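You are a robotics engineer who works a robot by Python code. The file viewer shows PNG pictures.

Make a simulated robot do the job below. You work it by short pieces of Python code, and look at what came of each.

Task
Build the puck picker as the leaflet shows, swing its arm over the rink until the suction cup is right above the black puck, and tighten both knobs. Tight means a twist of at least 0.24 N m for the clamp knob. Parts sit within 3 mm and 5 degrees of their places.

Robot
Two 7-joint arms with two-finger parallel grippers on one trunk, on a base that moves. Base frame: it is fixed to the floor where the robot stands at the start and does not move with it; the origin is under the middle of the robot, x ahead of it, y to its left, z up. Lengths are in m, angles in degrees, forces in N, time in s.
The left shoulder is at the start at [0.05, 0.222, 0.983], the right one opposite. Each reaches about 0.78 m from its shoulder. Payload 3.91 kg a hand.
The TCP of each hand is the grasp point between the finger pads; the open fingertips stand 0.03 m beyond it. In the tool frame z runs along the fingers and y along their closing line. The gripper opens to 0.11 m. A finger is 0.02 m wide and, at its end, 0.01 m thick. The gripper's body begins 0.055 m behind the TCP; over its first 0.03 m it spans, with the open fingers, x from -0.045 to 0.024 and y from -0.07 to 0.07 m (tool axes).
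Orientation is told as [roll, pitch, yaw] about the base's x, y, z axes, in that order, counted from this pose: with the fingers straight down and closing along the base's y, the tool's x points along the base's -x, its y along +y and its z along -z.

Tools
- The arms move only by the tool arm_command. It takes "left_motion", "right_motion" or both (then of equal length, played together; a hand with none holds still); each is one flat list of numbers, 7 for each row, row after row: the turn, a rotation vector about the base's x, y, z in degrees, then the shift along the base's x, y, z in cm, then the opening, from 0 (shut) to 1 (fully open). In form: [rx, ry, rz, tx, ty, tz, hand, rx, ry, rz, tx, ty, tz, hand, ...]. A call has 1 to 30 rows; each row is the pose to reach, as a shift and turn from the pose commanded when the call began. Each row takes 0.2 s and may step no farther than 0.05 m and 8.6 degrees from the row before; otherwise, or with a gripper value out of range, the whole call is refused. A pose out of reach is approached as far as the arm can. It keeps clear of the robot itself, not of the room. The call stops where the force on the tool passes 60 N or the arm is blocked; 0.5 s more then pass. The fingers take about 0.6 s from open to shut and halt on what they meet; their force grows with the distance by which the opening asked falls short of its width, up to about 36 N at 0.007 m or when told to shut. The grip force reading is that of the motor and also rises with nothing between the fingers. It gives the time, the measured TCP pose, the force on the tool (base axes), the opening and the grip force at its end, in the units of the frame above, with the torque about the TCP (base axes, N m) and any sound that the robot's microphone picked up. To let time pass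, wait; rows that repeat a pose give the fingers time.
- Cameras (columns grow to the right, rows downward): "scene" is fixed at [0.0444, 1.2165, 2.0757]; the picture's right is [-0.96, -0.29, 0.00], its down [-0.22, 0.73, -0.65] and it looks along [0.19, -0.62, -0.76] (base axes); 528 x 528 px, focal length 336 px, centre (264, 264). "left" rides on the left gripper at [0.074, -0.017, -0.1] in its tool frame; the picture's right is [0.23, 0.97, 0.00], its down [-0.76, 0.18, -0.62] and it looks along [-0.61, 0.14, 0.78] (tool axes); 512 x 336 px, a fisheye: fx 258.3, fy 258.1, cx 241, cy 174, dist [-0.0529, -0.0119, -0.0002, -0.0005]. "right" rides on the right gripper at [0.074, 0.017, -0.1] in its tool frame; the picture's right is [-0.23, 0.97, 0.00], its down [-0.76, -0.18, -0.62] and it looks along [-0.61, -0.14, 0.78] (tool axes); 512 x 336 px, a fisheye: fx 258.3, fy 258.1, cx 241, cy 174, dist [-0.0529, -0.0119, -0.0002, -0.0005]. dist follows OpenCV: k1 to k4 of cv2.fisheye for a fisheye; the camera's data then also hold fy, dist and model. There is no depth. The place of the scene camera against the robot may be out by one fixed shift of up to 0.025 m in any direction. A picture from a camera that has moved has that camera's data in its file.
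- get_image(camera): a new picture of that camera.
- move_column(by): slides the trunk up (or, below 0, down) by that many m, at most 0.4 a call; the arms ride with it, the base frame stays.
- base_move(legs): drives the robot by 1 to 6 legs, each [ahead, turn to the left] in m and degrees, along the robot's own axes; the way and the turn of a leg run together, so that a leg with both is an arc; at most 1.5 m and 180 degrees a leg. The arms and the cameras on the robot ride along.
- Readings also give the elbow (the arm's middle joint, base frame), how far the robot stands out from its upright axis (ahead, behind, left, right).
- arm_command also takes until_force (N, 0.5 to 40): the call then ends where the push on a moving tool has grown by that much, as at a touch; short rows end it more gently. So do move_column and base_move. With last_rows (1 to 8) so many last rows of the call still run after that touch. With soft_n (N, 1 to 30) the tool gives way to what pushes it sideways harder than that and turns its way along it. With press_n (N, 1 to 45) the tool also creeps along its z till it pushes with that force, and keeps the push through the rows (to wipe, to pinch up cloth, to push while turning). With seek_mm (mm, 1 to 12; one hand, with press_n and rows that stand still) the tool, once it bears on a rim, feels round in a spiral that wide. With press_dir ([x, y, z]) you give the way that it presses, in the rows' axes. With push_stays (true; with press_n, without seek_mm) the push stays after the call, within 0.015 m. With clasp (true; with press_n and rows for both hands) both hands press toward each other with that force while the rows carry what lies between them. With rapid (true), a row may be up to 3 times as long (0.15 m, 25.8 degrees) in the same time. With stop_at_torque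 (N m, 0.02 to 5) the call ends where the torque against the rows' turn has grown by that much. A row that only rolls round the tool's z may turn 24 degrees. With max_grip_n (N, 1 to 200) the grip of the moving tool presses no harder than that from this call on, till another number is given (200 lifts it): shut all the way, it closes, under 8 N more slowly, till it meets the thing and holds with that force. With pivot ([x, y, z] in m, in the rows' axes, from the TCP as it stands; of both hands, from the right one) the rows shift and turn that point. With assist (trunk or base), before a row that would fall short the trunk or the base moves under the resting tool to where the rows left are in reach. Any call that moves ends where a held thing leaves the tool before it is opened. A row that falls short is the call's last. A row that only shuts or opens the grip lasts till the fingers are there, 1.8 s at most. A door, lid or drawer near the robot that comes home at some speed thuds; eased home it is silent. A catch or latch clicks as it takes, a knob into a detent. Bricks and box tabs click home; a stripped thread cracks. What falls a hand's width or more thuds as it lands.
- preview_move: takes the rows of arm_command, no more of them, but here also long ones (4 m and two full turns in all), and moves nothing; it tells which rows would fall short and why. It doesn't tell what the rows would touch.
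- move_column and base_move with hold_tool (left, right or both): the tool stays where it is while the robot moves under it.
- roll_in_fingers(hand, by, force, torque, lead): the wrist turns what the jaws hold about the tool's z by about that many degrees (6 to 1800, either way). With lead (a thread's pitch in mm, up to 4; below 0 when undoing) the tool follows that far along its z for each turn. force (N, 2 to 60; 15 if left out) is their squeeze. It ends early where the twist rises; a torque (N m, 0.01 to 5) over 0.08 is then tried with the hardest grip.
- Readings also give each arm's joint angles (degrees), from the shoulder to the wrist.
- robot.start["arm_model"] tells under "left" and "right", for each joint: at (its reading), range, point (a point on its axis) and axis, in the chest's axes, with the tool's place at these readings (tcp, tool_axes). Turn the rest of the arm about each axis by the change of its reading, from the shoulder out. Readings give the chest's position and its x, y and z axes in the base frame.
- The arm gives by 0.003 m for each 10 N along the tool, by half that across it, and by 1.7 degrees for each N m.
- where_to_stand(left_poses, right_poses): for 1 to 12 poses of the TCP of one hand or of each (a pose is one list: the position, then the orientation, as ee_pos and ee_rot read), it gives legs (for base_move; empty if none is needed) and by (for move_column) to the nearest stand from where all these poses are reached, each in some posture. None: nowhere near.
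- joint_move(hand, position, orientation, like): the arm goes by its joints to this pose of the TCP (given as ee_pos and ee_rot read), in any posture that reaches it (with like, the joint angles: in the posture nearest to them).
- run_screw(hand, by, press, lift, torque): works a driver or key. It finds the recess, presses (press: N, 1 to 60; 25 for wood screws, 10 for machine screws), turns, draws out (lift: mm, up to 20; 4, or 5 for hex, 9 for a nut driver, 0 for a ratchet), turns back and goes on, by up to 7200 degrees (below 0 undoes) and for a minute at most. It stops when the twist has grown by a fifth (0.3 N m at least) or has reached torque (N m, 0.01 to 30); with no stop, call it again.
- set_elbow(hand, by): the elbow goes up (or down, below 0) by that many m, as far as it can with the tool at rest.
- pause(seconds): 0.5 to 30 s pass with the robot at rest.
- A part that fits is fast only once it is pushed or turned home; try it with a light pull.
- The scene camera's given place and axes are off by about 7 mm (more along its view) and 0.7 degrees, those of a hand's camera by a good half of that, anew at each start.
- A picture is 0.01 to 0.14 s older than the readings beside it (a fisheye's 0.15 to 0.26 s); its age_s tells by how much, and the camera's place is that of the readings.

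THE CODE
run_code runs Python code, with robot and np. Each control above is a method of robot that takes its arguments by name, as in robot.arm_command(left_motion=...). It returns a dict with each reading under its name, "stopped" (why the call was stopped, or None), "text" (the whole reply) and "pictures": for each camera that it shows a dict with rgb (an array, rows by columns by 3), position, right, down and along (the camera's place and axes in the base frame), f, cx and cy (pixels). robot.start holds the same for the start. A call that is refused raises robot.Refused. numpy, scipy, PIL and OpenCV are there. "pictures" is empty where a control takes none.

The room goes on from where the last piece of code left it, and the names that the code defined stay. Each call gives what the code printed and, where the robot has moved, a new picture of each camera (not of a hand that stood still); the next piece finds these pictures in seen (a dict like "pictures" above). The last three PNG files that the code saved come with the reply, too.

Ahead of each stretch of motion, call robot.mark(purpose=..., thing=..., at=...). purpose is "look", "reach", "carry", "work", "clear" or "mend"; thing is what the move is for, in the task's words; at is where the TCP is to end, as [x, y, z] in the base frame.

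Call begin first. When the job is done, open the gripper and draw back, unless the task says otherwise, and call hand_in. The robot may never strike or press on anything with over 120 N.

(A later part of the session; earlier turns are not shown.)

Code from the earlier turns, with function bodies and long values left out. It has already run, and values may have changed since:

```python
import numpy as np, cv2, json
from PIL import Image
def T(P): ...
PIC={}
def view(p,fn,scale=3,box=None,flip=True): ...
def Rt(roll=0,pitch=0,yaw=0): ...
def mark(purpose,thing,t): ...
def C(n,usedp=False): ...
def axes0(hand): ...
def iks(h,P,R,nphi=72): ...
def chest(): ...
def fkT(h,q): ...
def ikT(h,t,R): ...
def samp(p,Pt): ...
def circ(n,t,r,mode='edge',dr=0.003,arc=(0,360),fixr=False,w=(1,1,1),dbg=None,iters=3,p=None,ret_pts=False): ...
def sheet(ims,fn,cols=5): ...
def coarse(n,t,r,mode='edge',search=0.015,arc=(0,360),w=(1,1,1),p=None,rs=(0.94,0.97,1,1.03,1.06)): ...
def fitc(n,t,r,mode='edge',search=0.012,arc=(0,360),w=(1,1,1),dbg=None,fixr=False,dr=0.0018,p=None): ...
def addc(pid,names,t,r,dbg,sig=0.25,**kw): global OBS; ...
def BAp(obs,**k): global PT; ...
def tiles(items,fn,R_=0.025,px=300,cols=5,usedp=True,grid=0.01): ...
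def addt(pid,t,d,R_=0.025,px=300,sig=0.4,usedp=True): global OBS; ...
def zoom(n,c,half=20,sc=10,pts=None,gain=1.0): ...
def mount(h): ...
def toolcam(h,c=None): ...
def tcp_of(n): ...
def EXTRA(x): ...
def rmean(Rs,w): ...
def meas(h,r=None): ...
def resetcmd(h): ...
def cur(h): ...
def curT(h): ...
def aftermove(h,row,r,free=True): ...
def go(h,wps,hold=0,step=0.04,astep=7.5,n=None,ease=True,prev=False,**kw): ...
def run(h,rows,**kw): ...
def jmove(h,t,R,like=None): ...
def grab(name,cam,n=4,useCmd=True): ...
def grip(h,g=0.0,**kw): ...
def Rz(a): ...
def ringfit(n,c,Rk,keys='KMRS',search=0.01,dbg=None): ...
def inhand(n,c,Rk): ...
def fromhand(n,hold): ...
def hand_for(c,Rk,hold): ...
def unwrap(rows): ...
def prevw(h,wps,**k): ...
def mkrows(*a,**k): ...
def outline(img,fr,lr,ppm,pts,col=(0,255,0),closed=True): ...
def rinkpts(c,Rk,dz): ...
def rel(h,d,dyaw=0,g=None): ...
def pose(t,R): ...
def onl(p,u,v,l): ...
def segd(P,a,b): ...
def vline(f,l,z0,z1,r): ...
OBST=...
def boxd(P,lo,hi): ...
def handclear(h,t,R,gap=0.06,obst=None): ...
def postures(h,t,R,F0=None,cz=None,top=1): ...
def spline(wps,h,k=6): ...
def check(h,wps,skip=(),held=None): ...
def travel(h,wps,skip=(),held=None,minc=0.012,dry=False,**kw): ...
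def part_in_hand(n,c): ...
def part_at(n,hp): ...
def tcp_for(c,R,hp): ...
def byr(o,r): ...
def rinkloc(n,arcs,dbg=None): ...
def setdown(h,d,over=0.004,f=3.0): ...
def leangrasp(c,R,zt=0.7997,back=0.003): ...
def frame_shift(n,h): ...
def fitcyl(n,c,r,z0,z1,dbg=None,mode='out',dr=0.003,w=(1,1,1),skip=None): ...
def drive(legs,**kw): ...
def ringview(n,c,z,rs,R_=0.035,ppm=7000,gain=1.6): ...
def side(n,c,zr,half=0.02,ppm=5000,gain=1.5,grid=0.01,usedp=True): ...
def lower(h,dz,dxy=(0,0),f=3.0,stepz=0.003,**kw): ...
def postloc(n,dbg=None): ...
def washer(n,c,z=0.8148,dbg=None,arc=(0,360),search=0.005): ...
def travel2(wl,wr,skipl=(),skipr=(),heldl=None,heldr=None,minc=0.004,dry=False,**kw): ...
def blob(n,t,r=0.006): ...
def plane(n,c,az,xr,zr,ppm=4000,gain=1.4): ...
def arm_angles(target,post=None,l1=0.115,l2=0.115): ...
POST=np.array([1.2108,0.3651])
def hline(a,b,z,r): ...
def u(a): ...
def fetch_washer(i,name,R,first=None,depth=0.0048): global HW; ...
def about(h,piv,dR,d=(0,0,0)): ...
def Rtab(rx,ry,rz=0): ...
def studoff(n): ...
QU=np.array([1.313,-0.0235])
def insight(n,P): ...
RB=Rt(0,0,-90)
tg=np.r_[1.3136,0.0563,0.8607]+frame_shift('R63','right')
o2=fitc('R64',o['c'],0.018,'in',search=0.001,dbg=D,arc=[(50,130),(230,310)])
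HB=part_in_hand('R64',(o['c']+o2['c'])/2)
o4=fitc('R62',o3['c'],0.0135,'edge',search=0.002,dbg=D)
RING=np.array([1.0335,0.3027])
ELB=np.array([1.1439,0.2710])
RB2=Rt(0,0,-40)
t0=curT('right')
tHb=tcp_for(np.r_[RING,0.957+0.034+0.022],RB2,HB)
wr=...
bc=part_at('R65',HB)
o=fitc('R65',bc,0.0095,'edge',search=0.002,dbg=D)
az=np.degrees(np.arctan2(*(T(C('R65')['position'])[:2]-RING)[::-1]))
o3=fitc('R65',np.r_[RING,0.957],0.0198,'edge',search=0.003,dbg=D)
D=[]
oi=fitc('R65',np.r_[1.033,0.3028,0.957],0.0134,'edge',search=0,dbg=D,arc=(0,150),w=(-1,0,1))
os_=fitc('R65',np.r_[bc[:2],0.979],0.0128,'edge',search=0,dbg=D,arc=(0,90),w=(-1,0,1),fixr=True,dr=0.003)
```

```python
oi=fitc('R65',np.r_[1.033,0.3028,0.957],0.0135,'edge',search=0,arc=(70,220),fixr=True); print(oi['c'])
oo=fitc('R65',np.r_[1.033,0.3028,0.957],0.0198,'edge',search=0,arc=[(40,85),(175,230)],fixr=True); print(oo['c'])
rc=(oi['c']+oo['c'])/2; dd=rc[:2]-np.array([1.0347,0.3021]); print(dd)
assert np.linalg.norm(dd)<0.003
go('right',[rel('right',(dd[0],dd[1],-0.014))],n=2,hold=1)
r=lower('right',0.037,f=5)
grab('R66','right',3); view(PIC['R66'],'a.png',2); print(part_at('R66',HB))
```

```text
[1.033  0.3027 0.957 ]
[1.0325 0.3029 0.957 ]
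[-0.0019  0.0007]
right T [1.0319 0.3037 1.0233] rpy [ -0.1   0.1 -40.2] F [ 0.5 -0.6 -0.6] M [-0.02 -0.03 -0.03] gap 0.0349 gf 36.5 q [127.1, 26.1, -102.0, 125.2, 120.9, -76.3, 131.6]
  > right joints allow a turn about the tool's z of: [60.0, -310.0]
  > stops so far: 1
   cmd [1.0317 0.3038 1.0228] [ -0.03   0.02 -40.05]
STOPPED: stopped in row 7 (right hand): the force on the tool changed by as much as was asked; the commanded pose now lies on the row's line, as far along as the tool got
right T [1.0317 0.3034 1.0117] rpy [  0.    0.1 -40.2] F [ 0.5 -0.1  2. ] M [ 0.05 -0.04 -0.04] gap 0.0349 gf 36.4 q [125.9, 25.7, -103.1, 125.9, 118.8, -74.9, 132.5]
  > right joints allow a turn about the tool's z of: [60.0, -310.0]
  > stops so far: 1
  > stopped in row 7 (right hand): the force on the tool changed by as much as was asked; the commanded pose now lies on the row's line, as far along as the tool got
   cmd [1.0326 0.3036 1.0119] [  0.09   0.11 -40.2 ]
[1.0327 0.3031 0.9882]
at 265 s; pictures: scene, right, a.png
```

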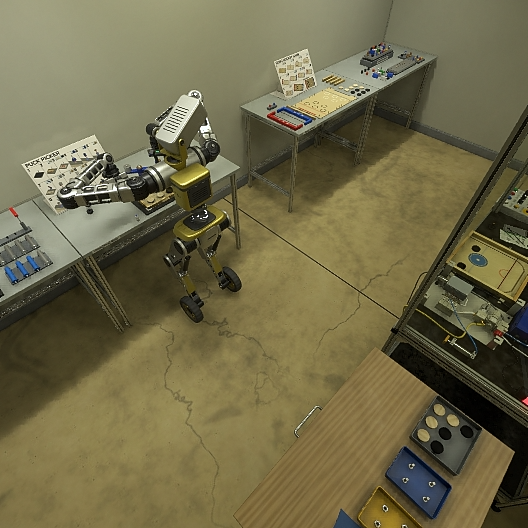

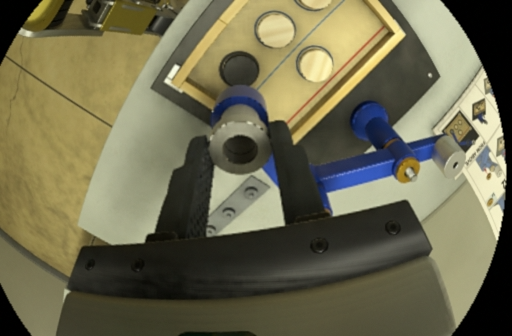

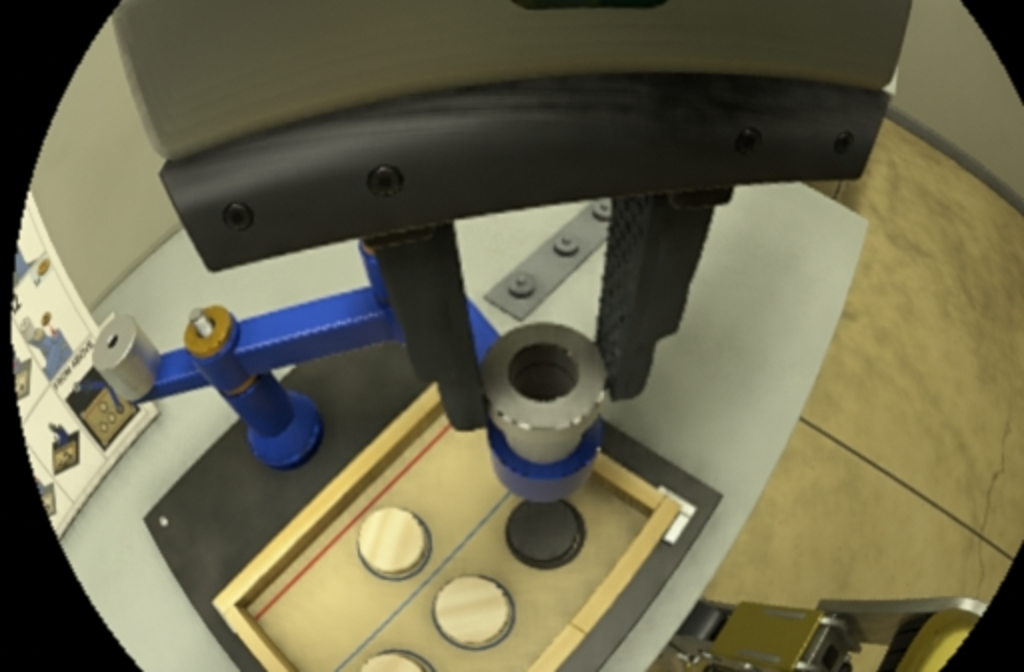

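```python
bc=part_at('R66',HB)
D=[]
for z in(0.957,0.954):
    oo=fitc('R66',np.r_[1.033,0.3028,z],0.0198,'edge',search=0,arc=[(50,95),(165,210)],dbg=D); print(oo['c'],oo['r'])
    os_=fitc('R66',np.r_[1.033,0.3028,z],0.013,'edge',search=0,arc=(70,190),dbg=D,fixr=True); print(os_['c'],os_['r'])
o=fitc('R66',bc,0.0099,'edge',search=0.002,dbg=D); print(o['c'],o['r'])
sheet(D,'c.png')
sheet([ringview('R66',bc,z,[0.013,0.0198],R_=0.03,ppm=10000,gain=1.5) for z in(0.957,0.954)],'b.png')
```

```text
[1.0315 0.3039 0.957 ] 0.01937750473482047
[1.0316 0.3045 0.957 ] 0.013
[1.0324 0.3027 0.954 ] 0.019753885164689452
[1.0323 0.3036 0.954 ] 0.013
[1.033  0.3028 0.9882] 0.009948227738215654
at 265 s; pictures: c.png, b.png
```

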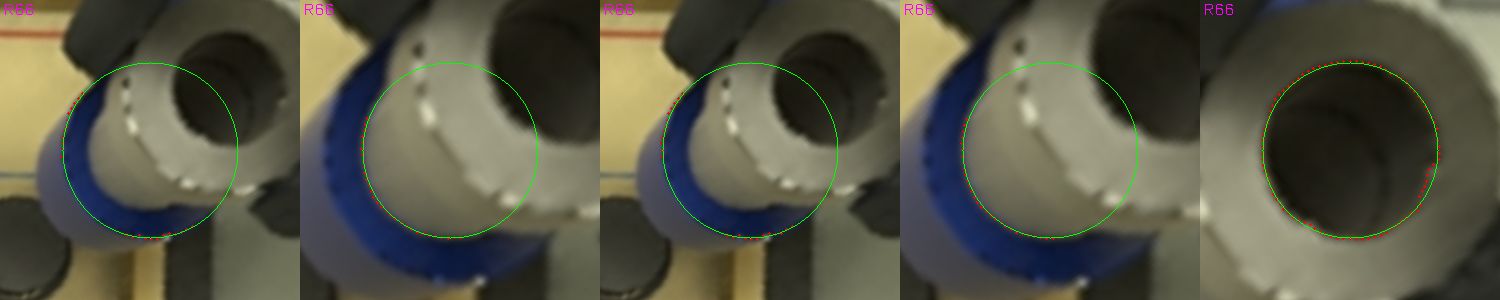

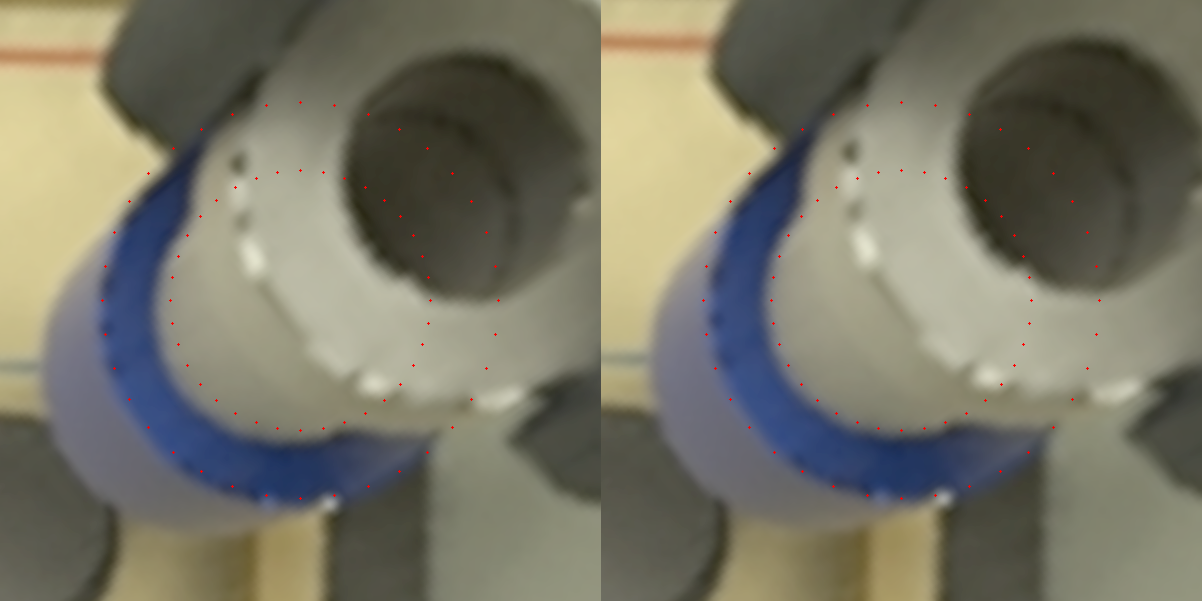

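```python
go('right',[rel('right',(0,0,0.003)),rel('right',(0.0006,-0.0012,0.0035))],n=2,hold=2)
grab('R67','right',4); bc=part_at('R67',HB); print(bc)
D=[]
oo=fitc('R67',np.r_[1.033,0.3028,0.957],0.0198,'edge',search=0,arc=[(50,95),(165,210)],dbg=D); print(oo['c'],oo['r'])
os_=fitc('R67',np.r_[1.033,0.3028,0.957],0.013,'edge',search=0,arc=(70,190),dbg=D,fixr=True); print(os_['c'],os_['r'])
Image.fromarray(ringview('R67',oo['c'],0.957,[0.0135,0.0198],R_=0.03,ppm=12000,gain=1.8)).save('b.png')
```

```text
right T [1.0323 0.303  1.0136] rpy [ -0.1   0.1 -40.2] F [-0.4  0.1 -0.5] M [-0.   -0.01  0.01] gap 0.0349 gf 35.9 q [126.1, 26.0, -102.9, 125.9, 119.2, -75.4, 132.2]
  > right joints allow a turn about the tool's z of: [60.0, -310.0]
  > stops so far: 1
   cmd [1.0326 0.3026 1.0151] [ -0.02   0.05 -40.1 ]
[1.0327 0.3023 0.9904]
[1.0328 0.3033 0.957 ] 0.019678908455707026
[1.0322 0.3035 0.957 ] 0.013
at 266 s; pictures: scene, b.png
```

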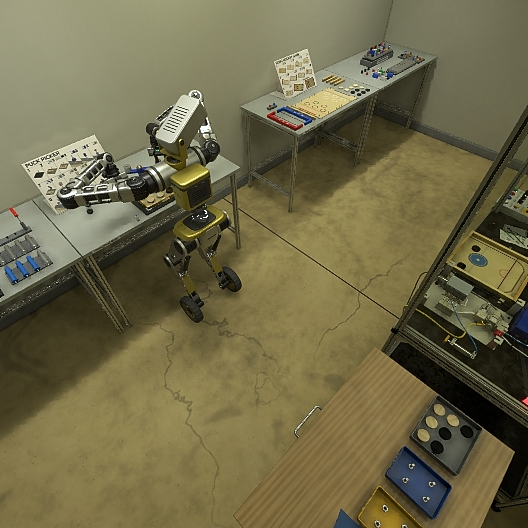

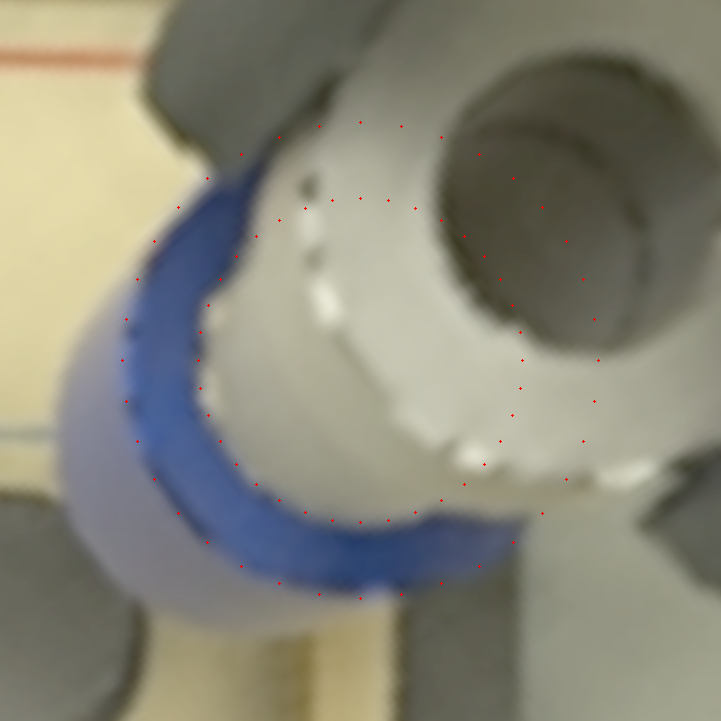

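```python
go('right',[rel('right',(0.0006,-0.0002,0))],n=1)
r=lower('right',0.029,f=5)
grab('R68','right',3); view(PIC['R68'],'a.png',2); print(part_at('R68',HB))
```

```text
right T [1.0323 0.3026 1.0149] rpy [ -0.1   0.1 -40.2] F [-0.6 -0.6 -0.6] M [-0.    0.01  0.  ] gap 0.0349 gf 36.0 q [126.1, 26.2, -102.8, 125.8, 119.3, -75.5, 132.0]
  > right joints allow a turn about the tool's z of: [60.0, -310.0]
  > stops so far: 1
   cmd [1.0332 0.3024 1.0151] [ -0.03   0.06 -40.12]
right T [1.0331 0.3024 0.9866] rpy [  0.    0.  -40.2] F [0.2 0.2 2.3] M [ 0.03 -0.05  0.02] gap 0.0349 gf 36.5 q [123.3, 25.2, -105.7, 127.5, 114.4, -72.3, 134.1]
  > right joints allow a turn about the tool's z of: [60.0, -310.0]
  > stops so far: 1
   cmd [1.0332 0.3024 0.9862] [ -0.02   0.06 -40.14]
[1.0338 0.3017 0.9628]
at 269 s; pictures: scene, right, a.png
```

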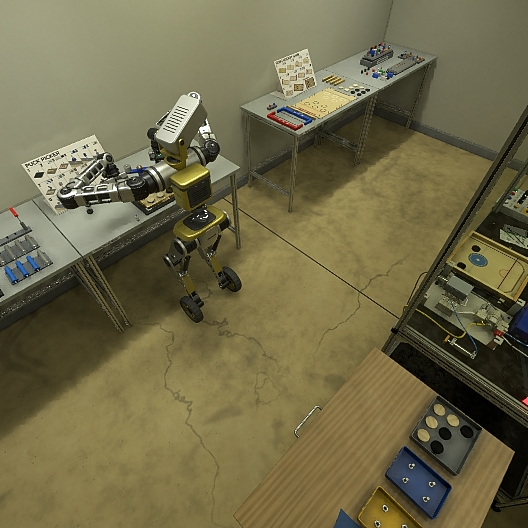

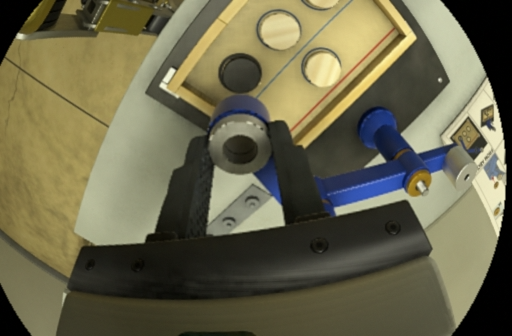

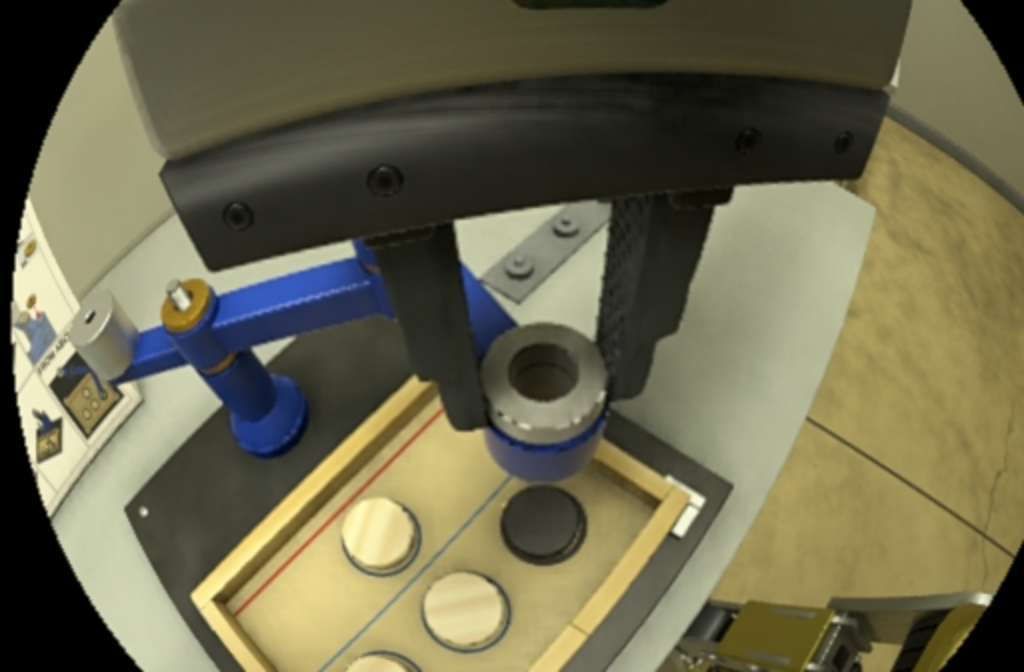

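```python
D=[]
oc=fitc('L31',np.r_[0.963,0.571,0.830],0.0087,'in',search=0.006,dbg=D); print(oc['c'],oc['r'])
sheet(D+[side('L31',oc['c'],(0.79,0.85),0.02,ppm=6000)],'c.png')
for cz in(1.107,1.17,1.23):
    print('cz',cz)
    for nm,h,t_,R_ in(('qpick','right',np.r_[QU,0.973],Rt(0,0,0)),('qup','right',np.r_[QU,1.06],Rt(0,0,0)),('qhov','right',np.r_[RING,1.15],Rt(0,0,0)),('qseat','right',np.r_[RING,0.998],Rt(0,0,0)),
        ('cap25','left',np.r_[0.972,0.571,0.845],Rt(0,-25,-180)),('cap15','left',np.r_[0.968,0.571,0.845],Rt(0,-15,-180)),('capon','left',np.r_[RING+[0.009,0],1.03],Rt(0,-25,-180)),
        ('k1','left',np.r_[1.213,0.727,0.835],Rt(0,0,-90)),('k2','left',np.r_[1.278,0.705,0.835],Rt(0,0,-90)),('post','left',np.r_[POST,0.965],Rt(0,0,-90)),('elb','left',np.r_[ELB,0.995],Rt(0,0,-90))):
        p_=postures(h,t_,R_,None,cz); print('  ',nm,p_ and (p_['margin'],p_['n'],p_['q'],p_['elbow']))
```

```text
[0.9611 0.5734 0.83  ] 0.009009053037066676
cz 1.107
   qpick (29, 19, [109, 41, -118, 54, 110, -86, 9], [1.03, -0.05, 1.17])
   qup (21, 14, [119, 35, -125, 45, 119, -94, 4], [1.03, -0.02, 1.22])
   qhov (24, 15, [141, 26, -96, 110, 138, -91, 81], [0.98, 0.02, 1.32])
   qseat (17, 20, [149, 14, -127, 127, 137, -53, 76], [0.96, 0.08, 1.35])
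   cap25 (10, 12, [51, 62, -68, 134, 91, -101, -109], [0.93, 0.83, 1.01])
   cap15 (2, 12, [25, 56, -40, 142, 77, -112, -108], [0.89, 0.82, 0.95])
   capon (26, 17, [111, 6, -95, 93, 136, -89, -95], [1.08, 0.59, 1.21])
   k1 (40, 18, [88, 63, -103, 90, 89, -75, -63], [0.96, 0.84, 1.1])
   k2 (40, 24, [90, 49, -107, 71, 95, -74, -68], [1.01, 0.79, 1.1])
   post (35, 20, [110, 12, -108, 83, 112, -79, -23], [1.08, 0.62, 1.2])
   elb (22, 20, [102, -1, -90, 83, 102, -92, -6], [1.09, 0.55, 1.17])
cz 1.17
   qpick (33, 23, [99, 43, -110, 55, 103, -82, 10], [1.03, -0.06, 1.2])
   qup (26, 18, [111, 40, -118, 53, 111, -89, 8], [1.03, -0.04, 1.25])
   qhov (26, 17, [144, 25, -108, 118, 137, -77, 79], [0.97, 0.03, 1.39])
   qseat (15, 22, [142, 9, -132, 129, 126, -42, 84], [0.99, 0.1, 1.39])
   cap25 (16, 14, [41, 59, -70, 128, 80, -96, -114], [0.92, 0.83, 1.05])
   cap15 (8, 14, [15, 55, -43, 136, 63, -106, -116], [0.86, 0.81, 1.0])
   capon (29, 18, [104, 6, -98, 95, 128, -84, -95], [1.09, 0.59, 1.24])
   k1 (46, 27, [77, 60, -99, 85, 85, -69, -64], [0.96, 0.83, 1.13])
   k2 (44, 30, [77, 47, -98, 66, 89, -71, -70], [1.02, 0.78, 1.12])
   post (35, 22, [100, 12, -106, 84, 101, -77, -20], [1.09, 0.62, 1.22])
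   elb (23, 23, [92, 0, -90, 85, 92, -91, -5], [1.1, 0.56, 1.18])
cz 1.23
   qpick (39, 30, [91, 42, -108, 53, 101, -76, 10], [1.03, -0.05, 1.23])
   qup (30, 21, [102, 43, -111, 55, 104, -85, 10], [1.03, -0.05, 1.27])
   qhov (19, 20, [149, 18, -122, 125, 138, -60, 75], [0.96, 0.06, 1.47])
   qseat (16, 23, [123, 12, -129, 128, 101, -47, 100], [1.05, 0.09, 1.38])
   cap25 (24, 16, [42, 57, -81, 120, 74, -87, -117], [0.93, 0.82, 1.1])
   cap15 (16, 18, [10, 52, -47, 128, 54, -99, -122], [0.85, 0.81, 1.04])
   capon (29, 19, [93, 6, -98, 95, 117, -83, -94], [1.1, 0.59, 1.24])
   k1 (50, 29, [68, 56, -97, 77, 83, -63, -66], [0.97, 0.81, 1.16])
   k2 (50, 31, [70, 42, -96, 57, 88, -65, -73], [1.02, 0.76, 1.15])
   post (36, 24, [86, 13, -99, 82, 88, -79, -20], [1.1, 0.62, 1.21])
   elb (23, 24, [82, 0, -89, 84, 82, -90, -5], [1.1, 0.56, 1.19])
at 269 s; pictures: c.png
```

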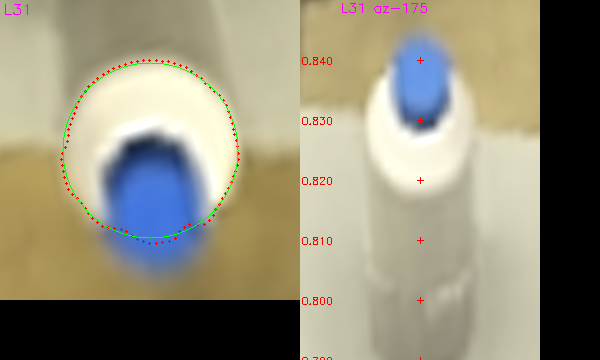

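```python
t0=curT('right'); RQ=Rt(0,0,-40); tQ=np.r_[QU,0.9735]
OBST['farm']=hline(ELB,RING,0.946,0.02)
mark('clear','bushing',t0+[0,0,0.04])
go('right',[(t0+[0,0,0.002],None,0.46)],n=1,hold=1)
go('right',[(t0+[0,0,0.04],RQ,0.46)],n=2,hold=2)
grab('R69','right',3); view(PIC['R69'],'b.png',2)
mark('reach','quill',tQ)
wr=[(np.array([1.10,0.20,1.045]),RQ,0.44),(tQ+[-0.02,0.02,0.065],RQ,0.42),(tQ+[0,0,0.03],RQ,0.42)]
travel('right',wr,minc=0.004,hold=2)
grab('R70','right',4); view(PIC['R70'],'a.png',2)
D=[]; oq=fitc('R70',np.r_[QU,0.955],0.014,'edge',search=0.004,dbg=D); print(oq['c'],oq['r'])
o=fitc('R69',np.r_[RING,0.966],0.0098,'edge',search=0.003,dbg=D); print(o['c'],o['r'])
o=fitc('R69',o['c'],0.018,'edge',search=0.001,dbg=D); print(o['c'],o['r'])
sheet(D,'c.png')
```

```text
right T [1.0338 0.303  0.9871] rpy [  0.    0.  -40.2] F [-0.7  0.4 -0.1] M [ 0.   -0.02 -0.02] gap 0.0507 gf 0.0 q [123.4, 25.2, -105.6, 127.6, 114.5, -72.3, 134.1]
  > right joints allow a turn about the tool's z of: [60.0, -310.0]
  > stops so far: 1
   cmd [1.0332 0.3024 0.9879] [ -0.02   0.05 -40.14]
right T [1.0327 0.3025 1.0254] rpy [  0.1   0.  -39.6] F [ 0.3  0.8 -0.4] M [-0.01 -0.03 -0.01] gap 0.0507 gf 0.1 q [126.5, 26.5, -101.1, 125.1, 120.4, -77.3, 131.2]
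  > right joints allow a turn about the tool's z of: [70.0, -310.0]
  > stops so far: 1
   cmd [1.0332 0.3024 1.026 ] [  0.02   0.   -39.95]
clearance {'quill': ('fing', 0.021, [1.31, -0.02, 1.0]), 'epin': ('fing', 0.044, [1.08, 0.24, 1.04]), 'farm': ('fing', 0.033, [1.04, 0.29, 1.03])}
right T [ 1.3134 -0.0239  1.0024] rpy [ -0.1  -0.1 -39.9] F [ 0.4  0.3 -0.7] M [-0.    0.01  0.02] gap 0.0465 gf 0.0 q [108.8, 41.2, -111.1, 52.7, 106.2, -91.8, 48.7]
  > right joints allow a turn about the tool's z of: [120.0, -220.0]
  > stops so far: 1
   cmd [ 1.313  -0.0236  1.0034] [ -0.    -0.01 -39.98]
[ 1.3125 -0.0238  0.955 ] 0.013893032675655944
[1.0344 0.3082 0.966 ] 0.009713489329104012
[1.0344 0.3089 0.966 ] 0.017932951414468618
at 273 s; pictures: scene, right, b.png, a.png, c.png
```

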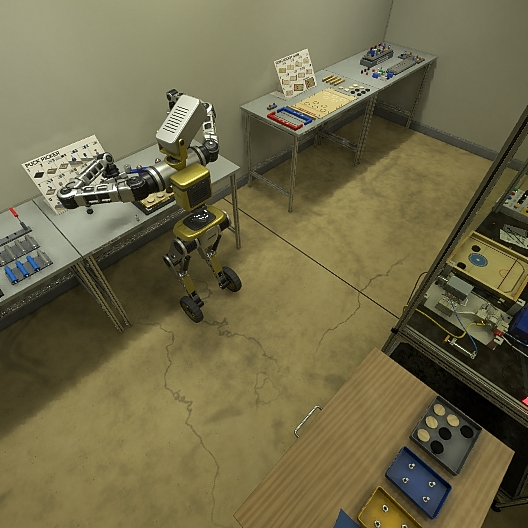

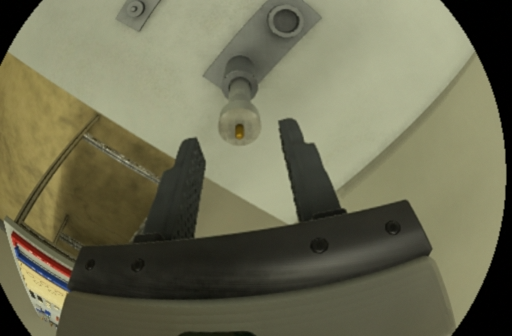

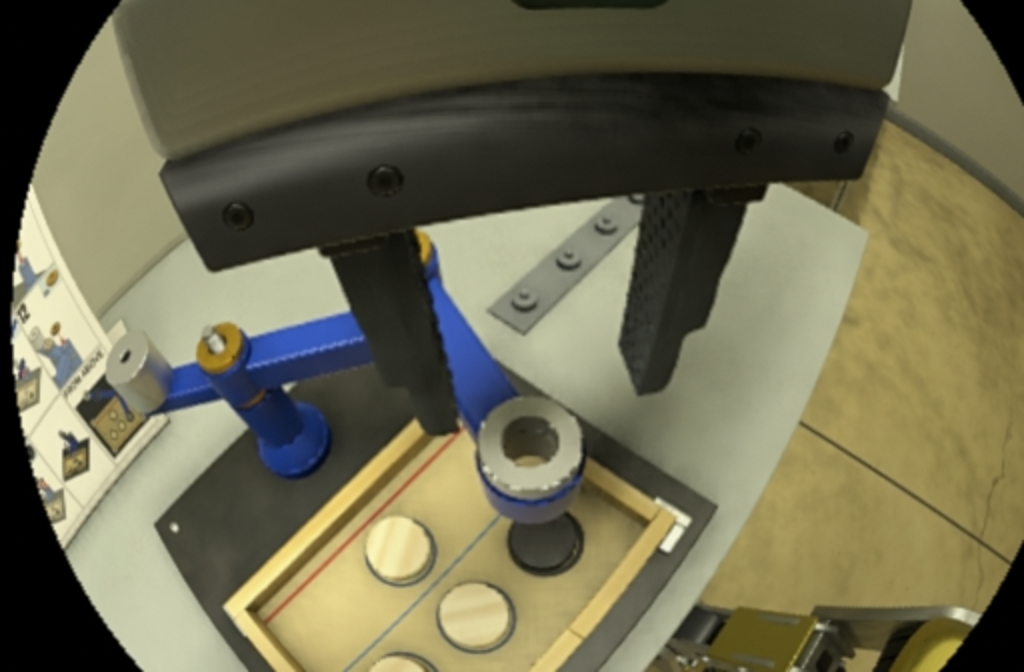

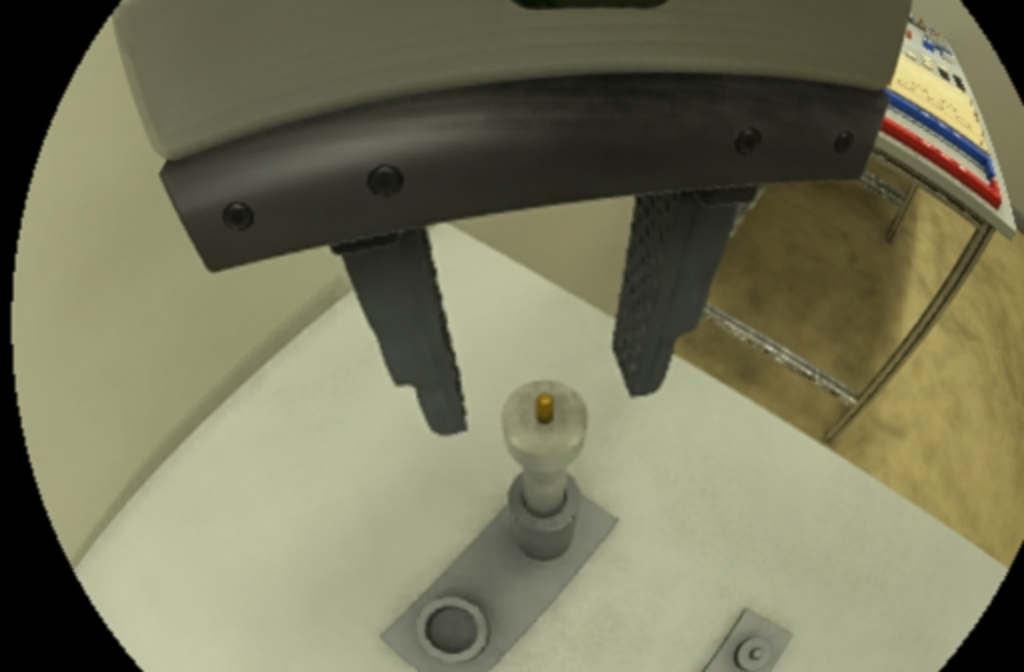

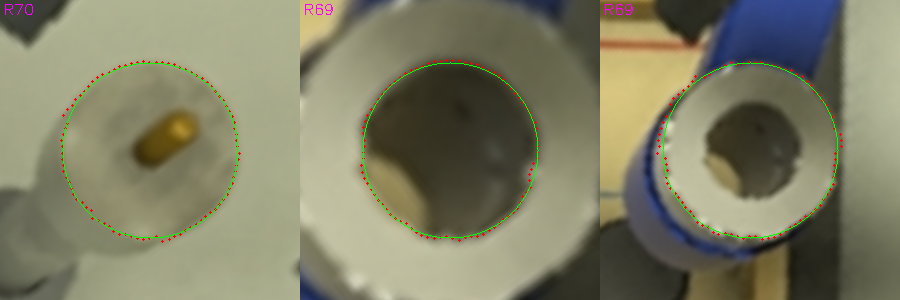

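```python
RING=np.array([1.0344,0.3084])
tg=np.r_[oq['c'][:2],0.9738]+frame_shift('R70','right')
go('right',[(tg,RQ,0.36)],n=3)
grip('right',0)
grab('R71','right',4); view(PIC['R71'],'a.png',2)
D=[]; o=fitc('R71',oq['c'],0.0139,'edge',search=0.002,dbg=D,arc=[(90,180),(270,370)]); print(o['c'],o['r'])
HQ=part_in_hand('R71',o['c']); print('HQ',HQ)
o2=fitc('R71',np.r_[oq['c'][:2],0.875],0.0155,'edge',search=0.003,dbg=D,arc=(30,230)); print(o2['c'],o2['r'])
sheet(D,'c.png')
sheet([side(n,oq['c'],(0.79,0.985),0.025,ppm=4000,gain=1.2) for n in('R70','R71')],'b.png')
```

```text
right T [ 1.3122 -0.0228  0.9735] rpy [ -0.1  -0.1 -39.9] F [-0.5 -1.3 -0.3] M [ 0.01 -0.   -0.01] gap 0.04 gf 0.2 q [105.8, 42.4, -110.8, 54.8, 105.1, -88.6, 49.6]
  > right joints allow a turn about the tool's z of: [120.0, -220.0]
  > stops so far: 1
   cmd [ 1.3124 -0.0235  0.9741] [ -0.    -0.02 -39.99]
right T [ 1.3122 -0.0229  0.9735] rpy [ -0.1  -0.1 -39.9] F [-0.2 -0.4 -0.1] M [0.03 0.   0.  ] gap 0.0268 gf 36.0 q [105.8, 42.4, -110.8, 54.8, 105.1, -88.6, 49.6]
  > right joints allow a turn about the tool's z of: [120.0, -220.0]
  > stops so far: 1
   cmd [ 1.3124 -0.0234  0.974 ] [ -0.01  -0.03 -39.99]
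[ 1.3126 -0.0234  0.955 ] 0.013876807791459868
HQ [-0.0002 -0.0001  0.0186]
[ 1.3165 -0.0273  0.875 ] 0.016205658579213408
at 275 s; pictures: scene, right, a.png, c.png, b.png
```

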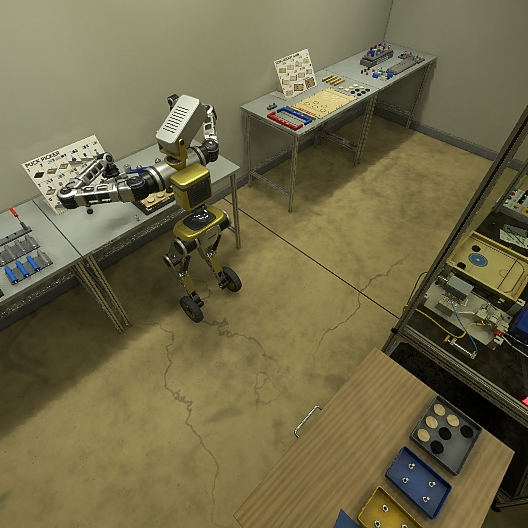

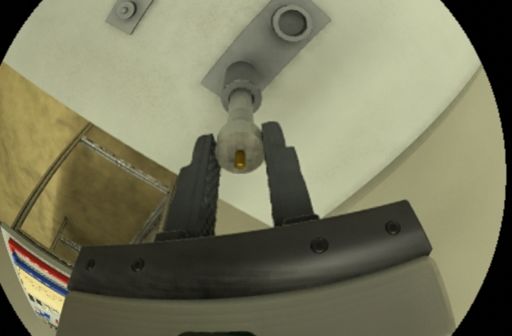

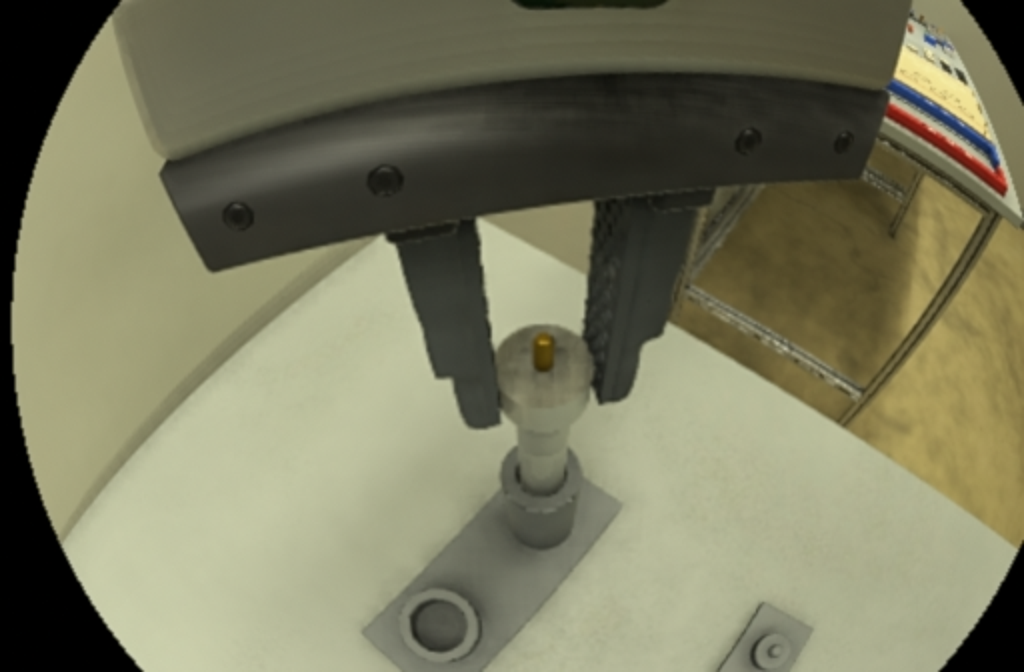

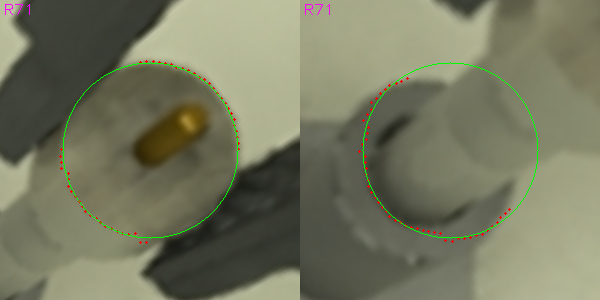

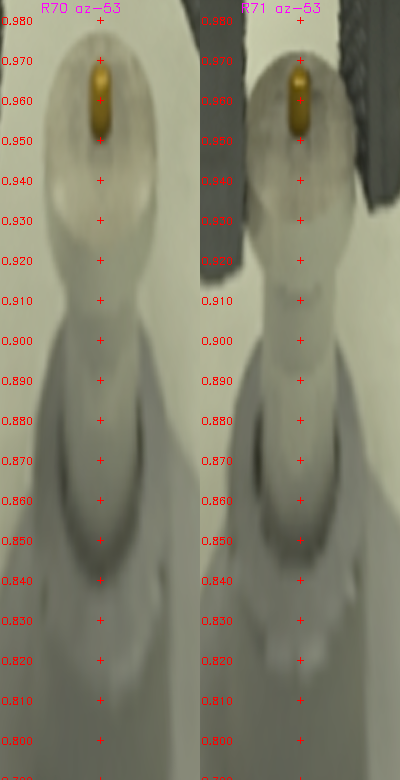

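```python
t0=curT('right'); OBST['quill']=vline(QU[0],QU[1],0.80,0.865,0.016)
tHq=np.r_[RING,1.166]
wr=[(t0+[0,0,0.135],RQ,0),(np.array([1.22,0.06,1.16]),RQ,0),(np.array([1.07,0.24,1.18]),RQ,0),(tHq,RQ,0)]
mark('carry','quill',np.r_[RING,0.998])
travel('right',wr,held=(0.01,0.174),minc=0.008,hold=2,skip=('quill',))
grab('R72','right',4); view(PIC['R72'],'a.png',2)
qc=part_at('R72',HQ); print(qc)
D=[]; o=fitc('R72',np.r_[RING,0.966],0.018,'edge',search=0.008,dbg=D); print(o['c'],o['r'])
sheet(D,'c.png')
Image.fromarray(side('R72',qc,(0.90,1.17),0.03,ppm=3500,gain=1.2)).save('b.png')
```

```text
clearance {'farm': ('held', 0.026, [1.03, 0.31, 1.17])}
right T [1.0325 0.3069 1.1662] rpy [ -0.1   0.  -39.9] F [-0.1 -0.  -0.7] M [-0.02 -0.03  0.01] gap 0.0268 gf 36.3 q [141.7, 25.0, -95.6, 106.8, 139.4, -93.0, 120.4]
  > right joints allow a turn about the tool's z of: [70.0, -310.0]
  > stops so far: 1
   cmd [1.0343 0.3082 1.1661] [ -0.01   0.   -40.  ]
[1.0338 0.3075 1.1478]
[1.0325 0.3101 0.966 ] 0.017774721111976963
at 279 s; pictures: scene, right, a.png, c.png, b.png
```

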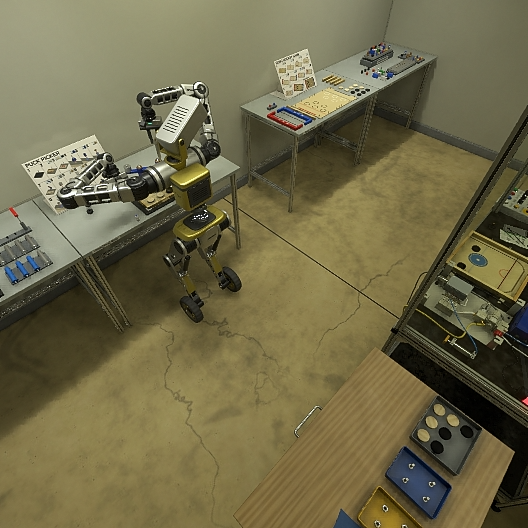

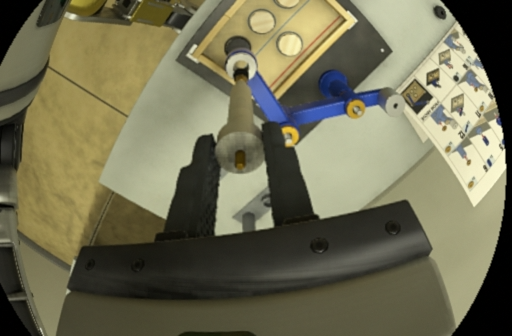

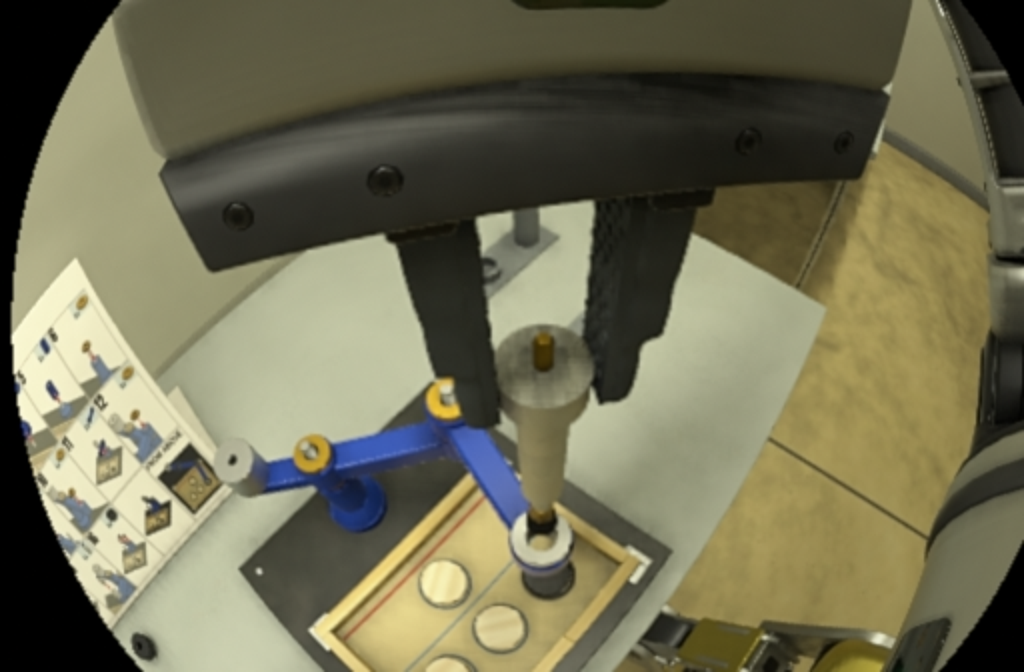

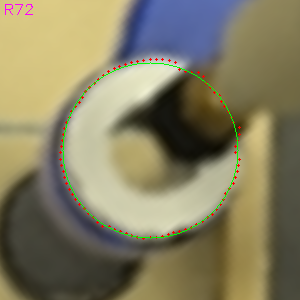

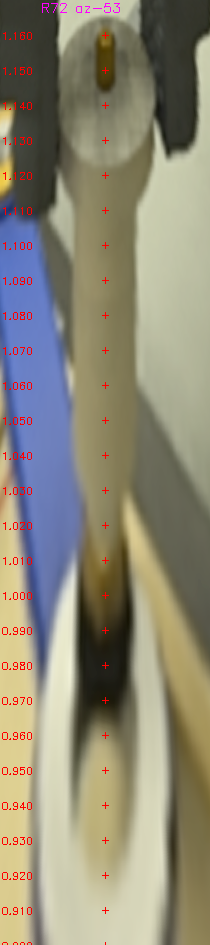

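```python
grab('L32','left',4); view(PIC['L32'],'a.png',2)
D=[]
ob_=fitc('R72',np.r_[1.0325,0.3095,0.966],0.018,'in',search=0,dbg=D,arc=(0,250),fixr=True,w=(1,1,0)); print(ob_['c'],ob_['r'])
oi=fitc('R72',ob_['c'],0.0097,'out',search=0,dbg=D,arc=(60,200),fixr=True,w=(0,0,1)); print(oi['c'],oi['r'])
sheet(D,'c.png')
ims=[ringview('R72',qc,z,[0.008],R_=0.02,ppm=12000,gain=1.6) for z in(0.998,)]+[ringview('R72',ob_['c'],0.966,[0.0097,0.018],R_=0.024,ppm=10000,gain=1.0)]
ims.append(side('L32',qc,(0.93,1.05),0.04,ppm=4000))
sheet(ims,'b.png')
```

```text
[1.0327 0.31   0.966 ] 0.018
[1.0334 0.3088 0.966 ] 0.0097
at 279 s; pictures: a.png, c.png, b.png
```

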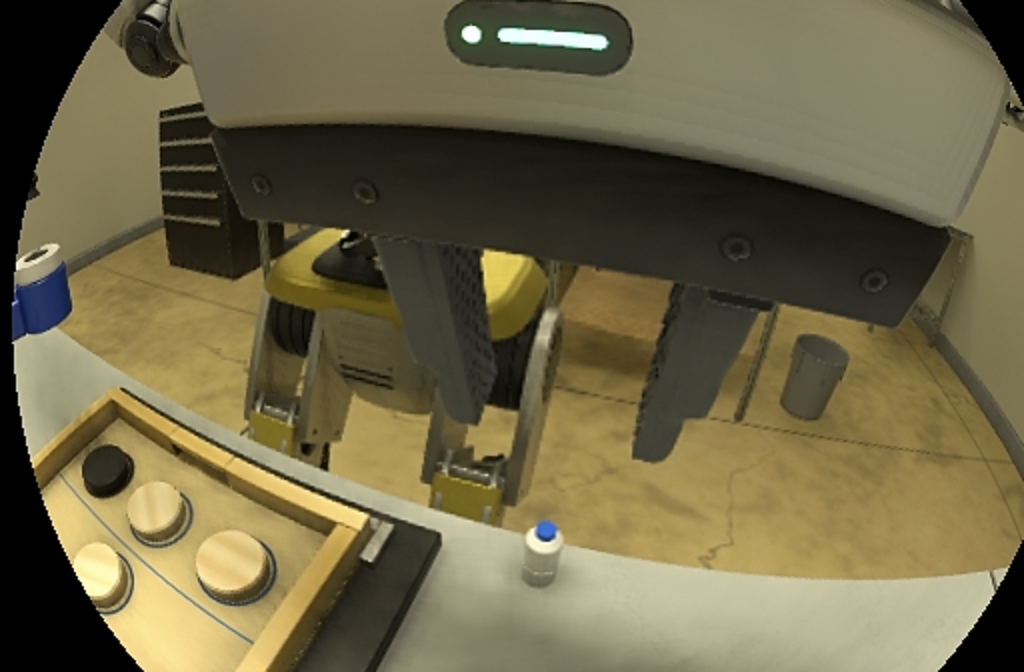

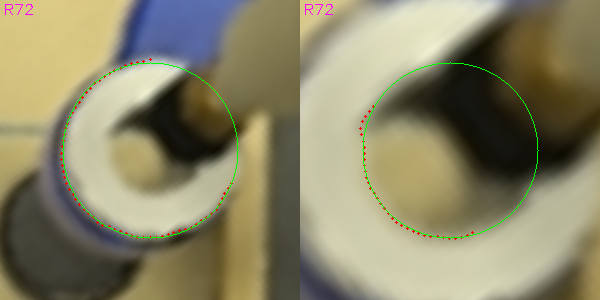

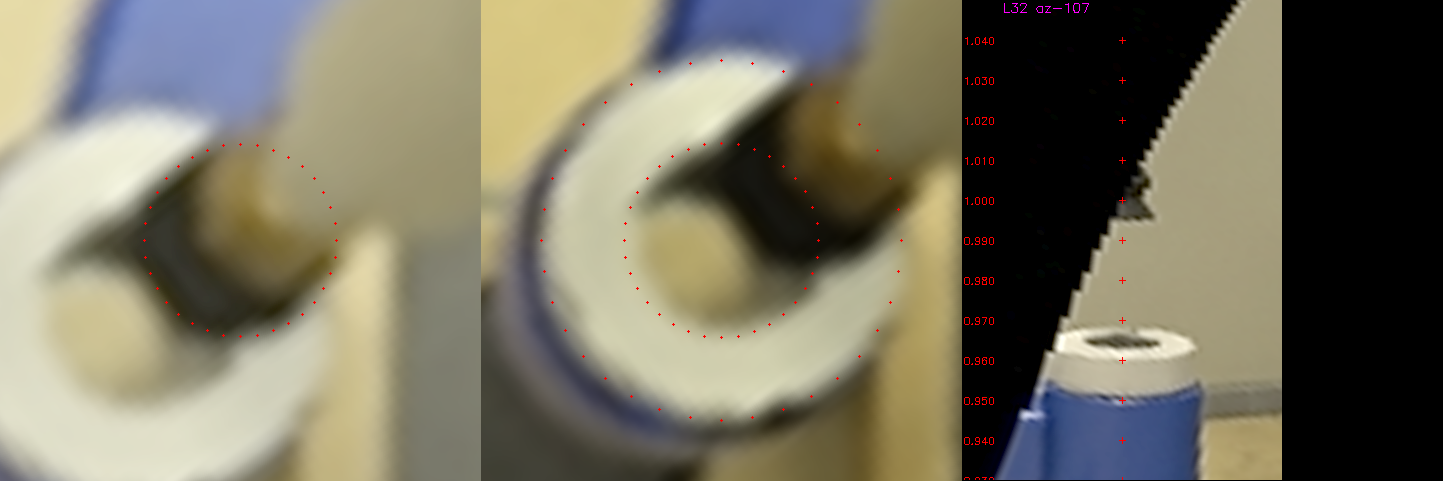

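```python
go('right',[rel('right',(0.0001,0.0016,-0.026))],n=3,hold=1)
r=lower('right',0.045,f=3.5,stepz=0.004)
grab('R73','right',3); grab('L33','left',3); qc=part_at('R73',HQ); print(qc)
sheet([side('L33',qc,(0.89,1.01),0.04,ppm=4000),ringview('R73',qc,0.966,[0.0097,0.018],R_=0.024,ppm=10000,gain=1.0)],'b.png')
```

```text
right T [1.034  0.3103 1.1395] rpy [ -0.1  -0.1 -39.9] F [ 0.4  0.1 -0.7] M [-0.02 -0.01  0.01] gap 0.0268 gf 36.4 q [140.5, 25.0, -97.5, 110.7, 137.5, -88.8, 121.5]
  > right joints allow a turn about the tool's z of: [70.0, -310.0]
  > stops so far: 1
   cmd [1.0344 0.3099 1.14  ] [ -0.01  -0.01 -39.98]
STOPPED: stopped in row 4 (right hand): the force on the tool changed by as much as was asked; the commanded pose now lies on the row's line, as far along as the tool got
right T [1.0341 0.3098 1.134 ] rpy [ -0.1  -0.1 -39.9] F [-0.2 -0.   1. ] M [-0.01 -0.03  0.03] gap 0.0268 gf 35.4 q [139.9, 25.1, -97.7, 111.4, 137.0, -88.1, 121.8]
  > right joints allow a turn about the tool's z of: [70.0, -310.0]
  > stops so far: 1
  > stopped in row 4 (right hand): the force on the tool changed by as much as was asked; the commanded pose now lies on the row's line, as far along as the tool got
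   cmd [1.0339 0.3097 1.134 ] [ -0.05  -0.06 -39.91]
[1.0341 0.3096 1.1153]
at 281 s; pictures: scene, right, b.png
```

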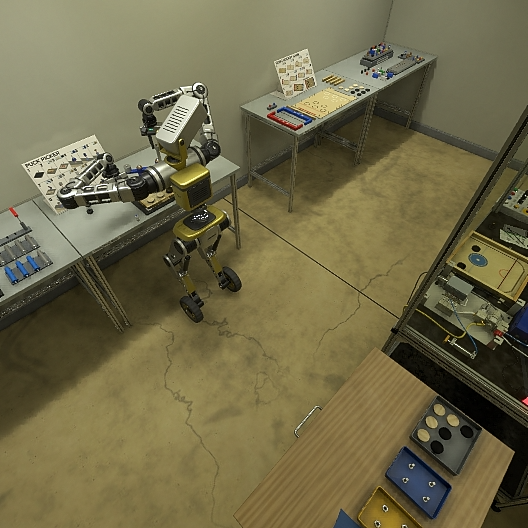

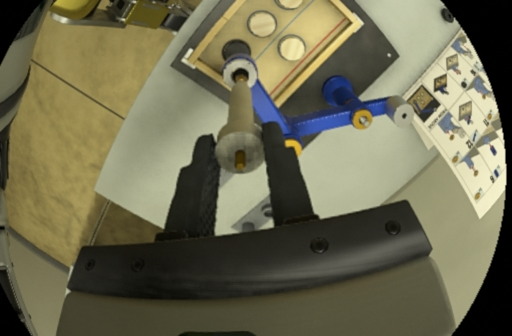

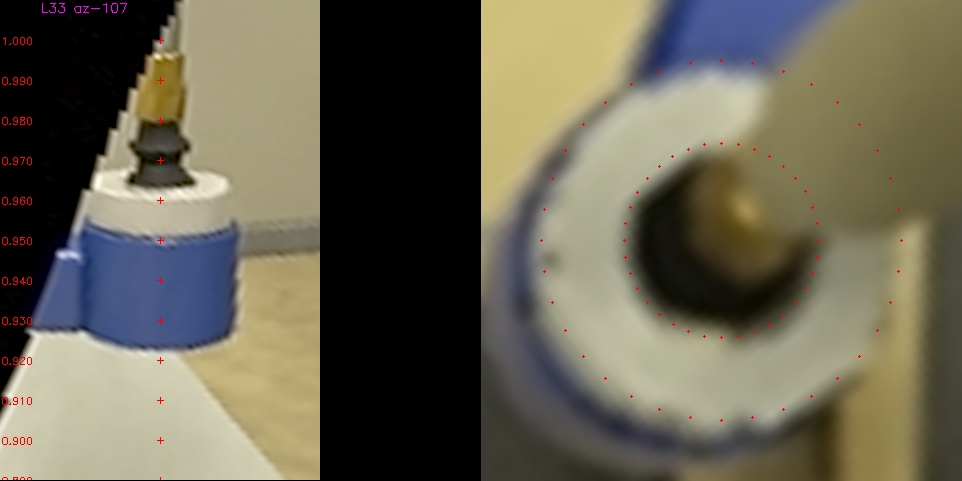

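```python
D=[]
ob_=fitc('R73',np.r_[qc[:2],0.9655],0.018,'in',search=0,dbg=D,arc=(-5,255),fixr=True,w=(1,1,0)); print(ob_['c'],ob_['r'])
oc_=fitc('R73',np.r_[qc[:2],0.9655],0.0085,'out',search=0,dbg=D,arc=(20,250),w=(1,1,0)); print(oc_['c'],oc_['r'])
sheet(D,'c.png')
sheet([side('L33',qc,(0.945,0.99),0.024,ppm=12000,gain=1.3,grid=None),ringview('R73',qc,0.9655,[],R_=0.0225,ppm=12000,gain=1.0)],'b.png')
```

```text
[1.0328 0.3104 0.9655] 0.018
[1.0337 0.3093 0.9655] 0.009293245625807875
at 281 s; pictures: c.png, b.png
```

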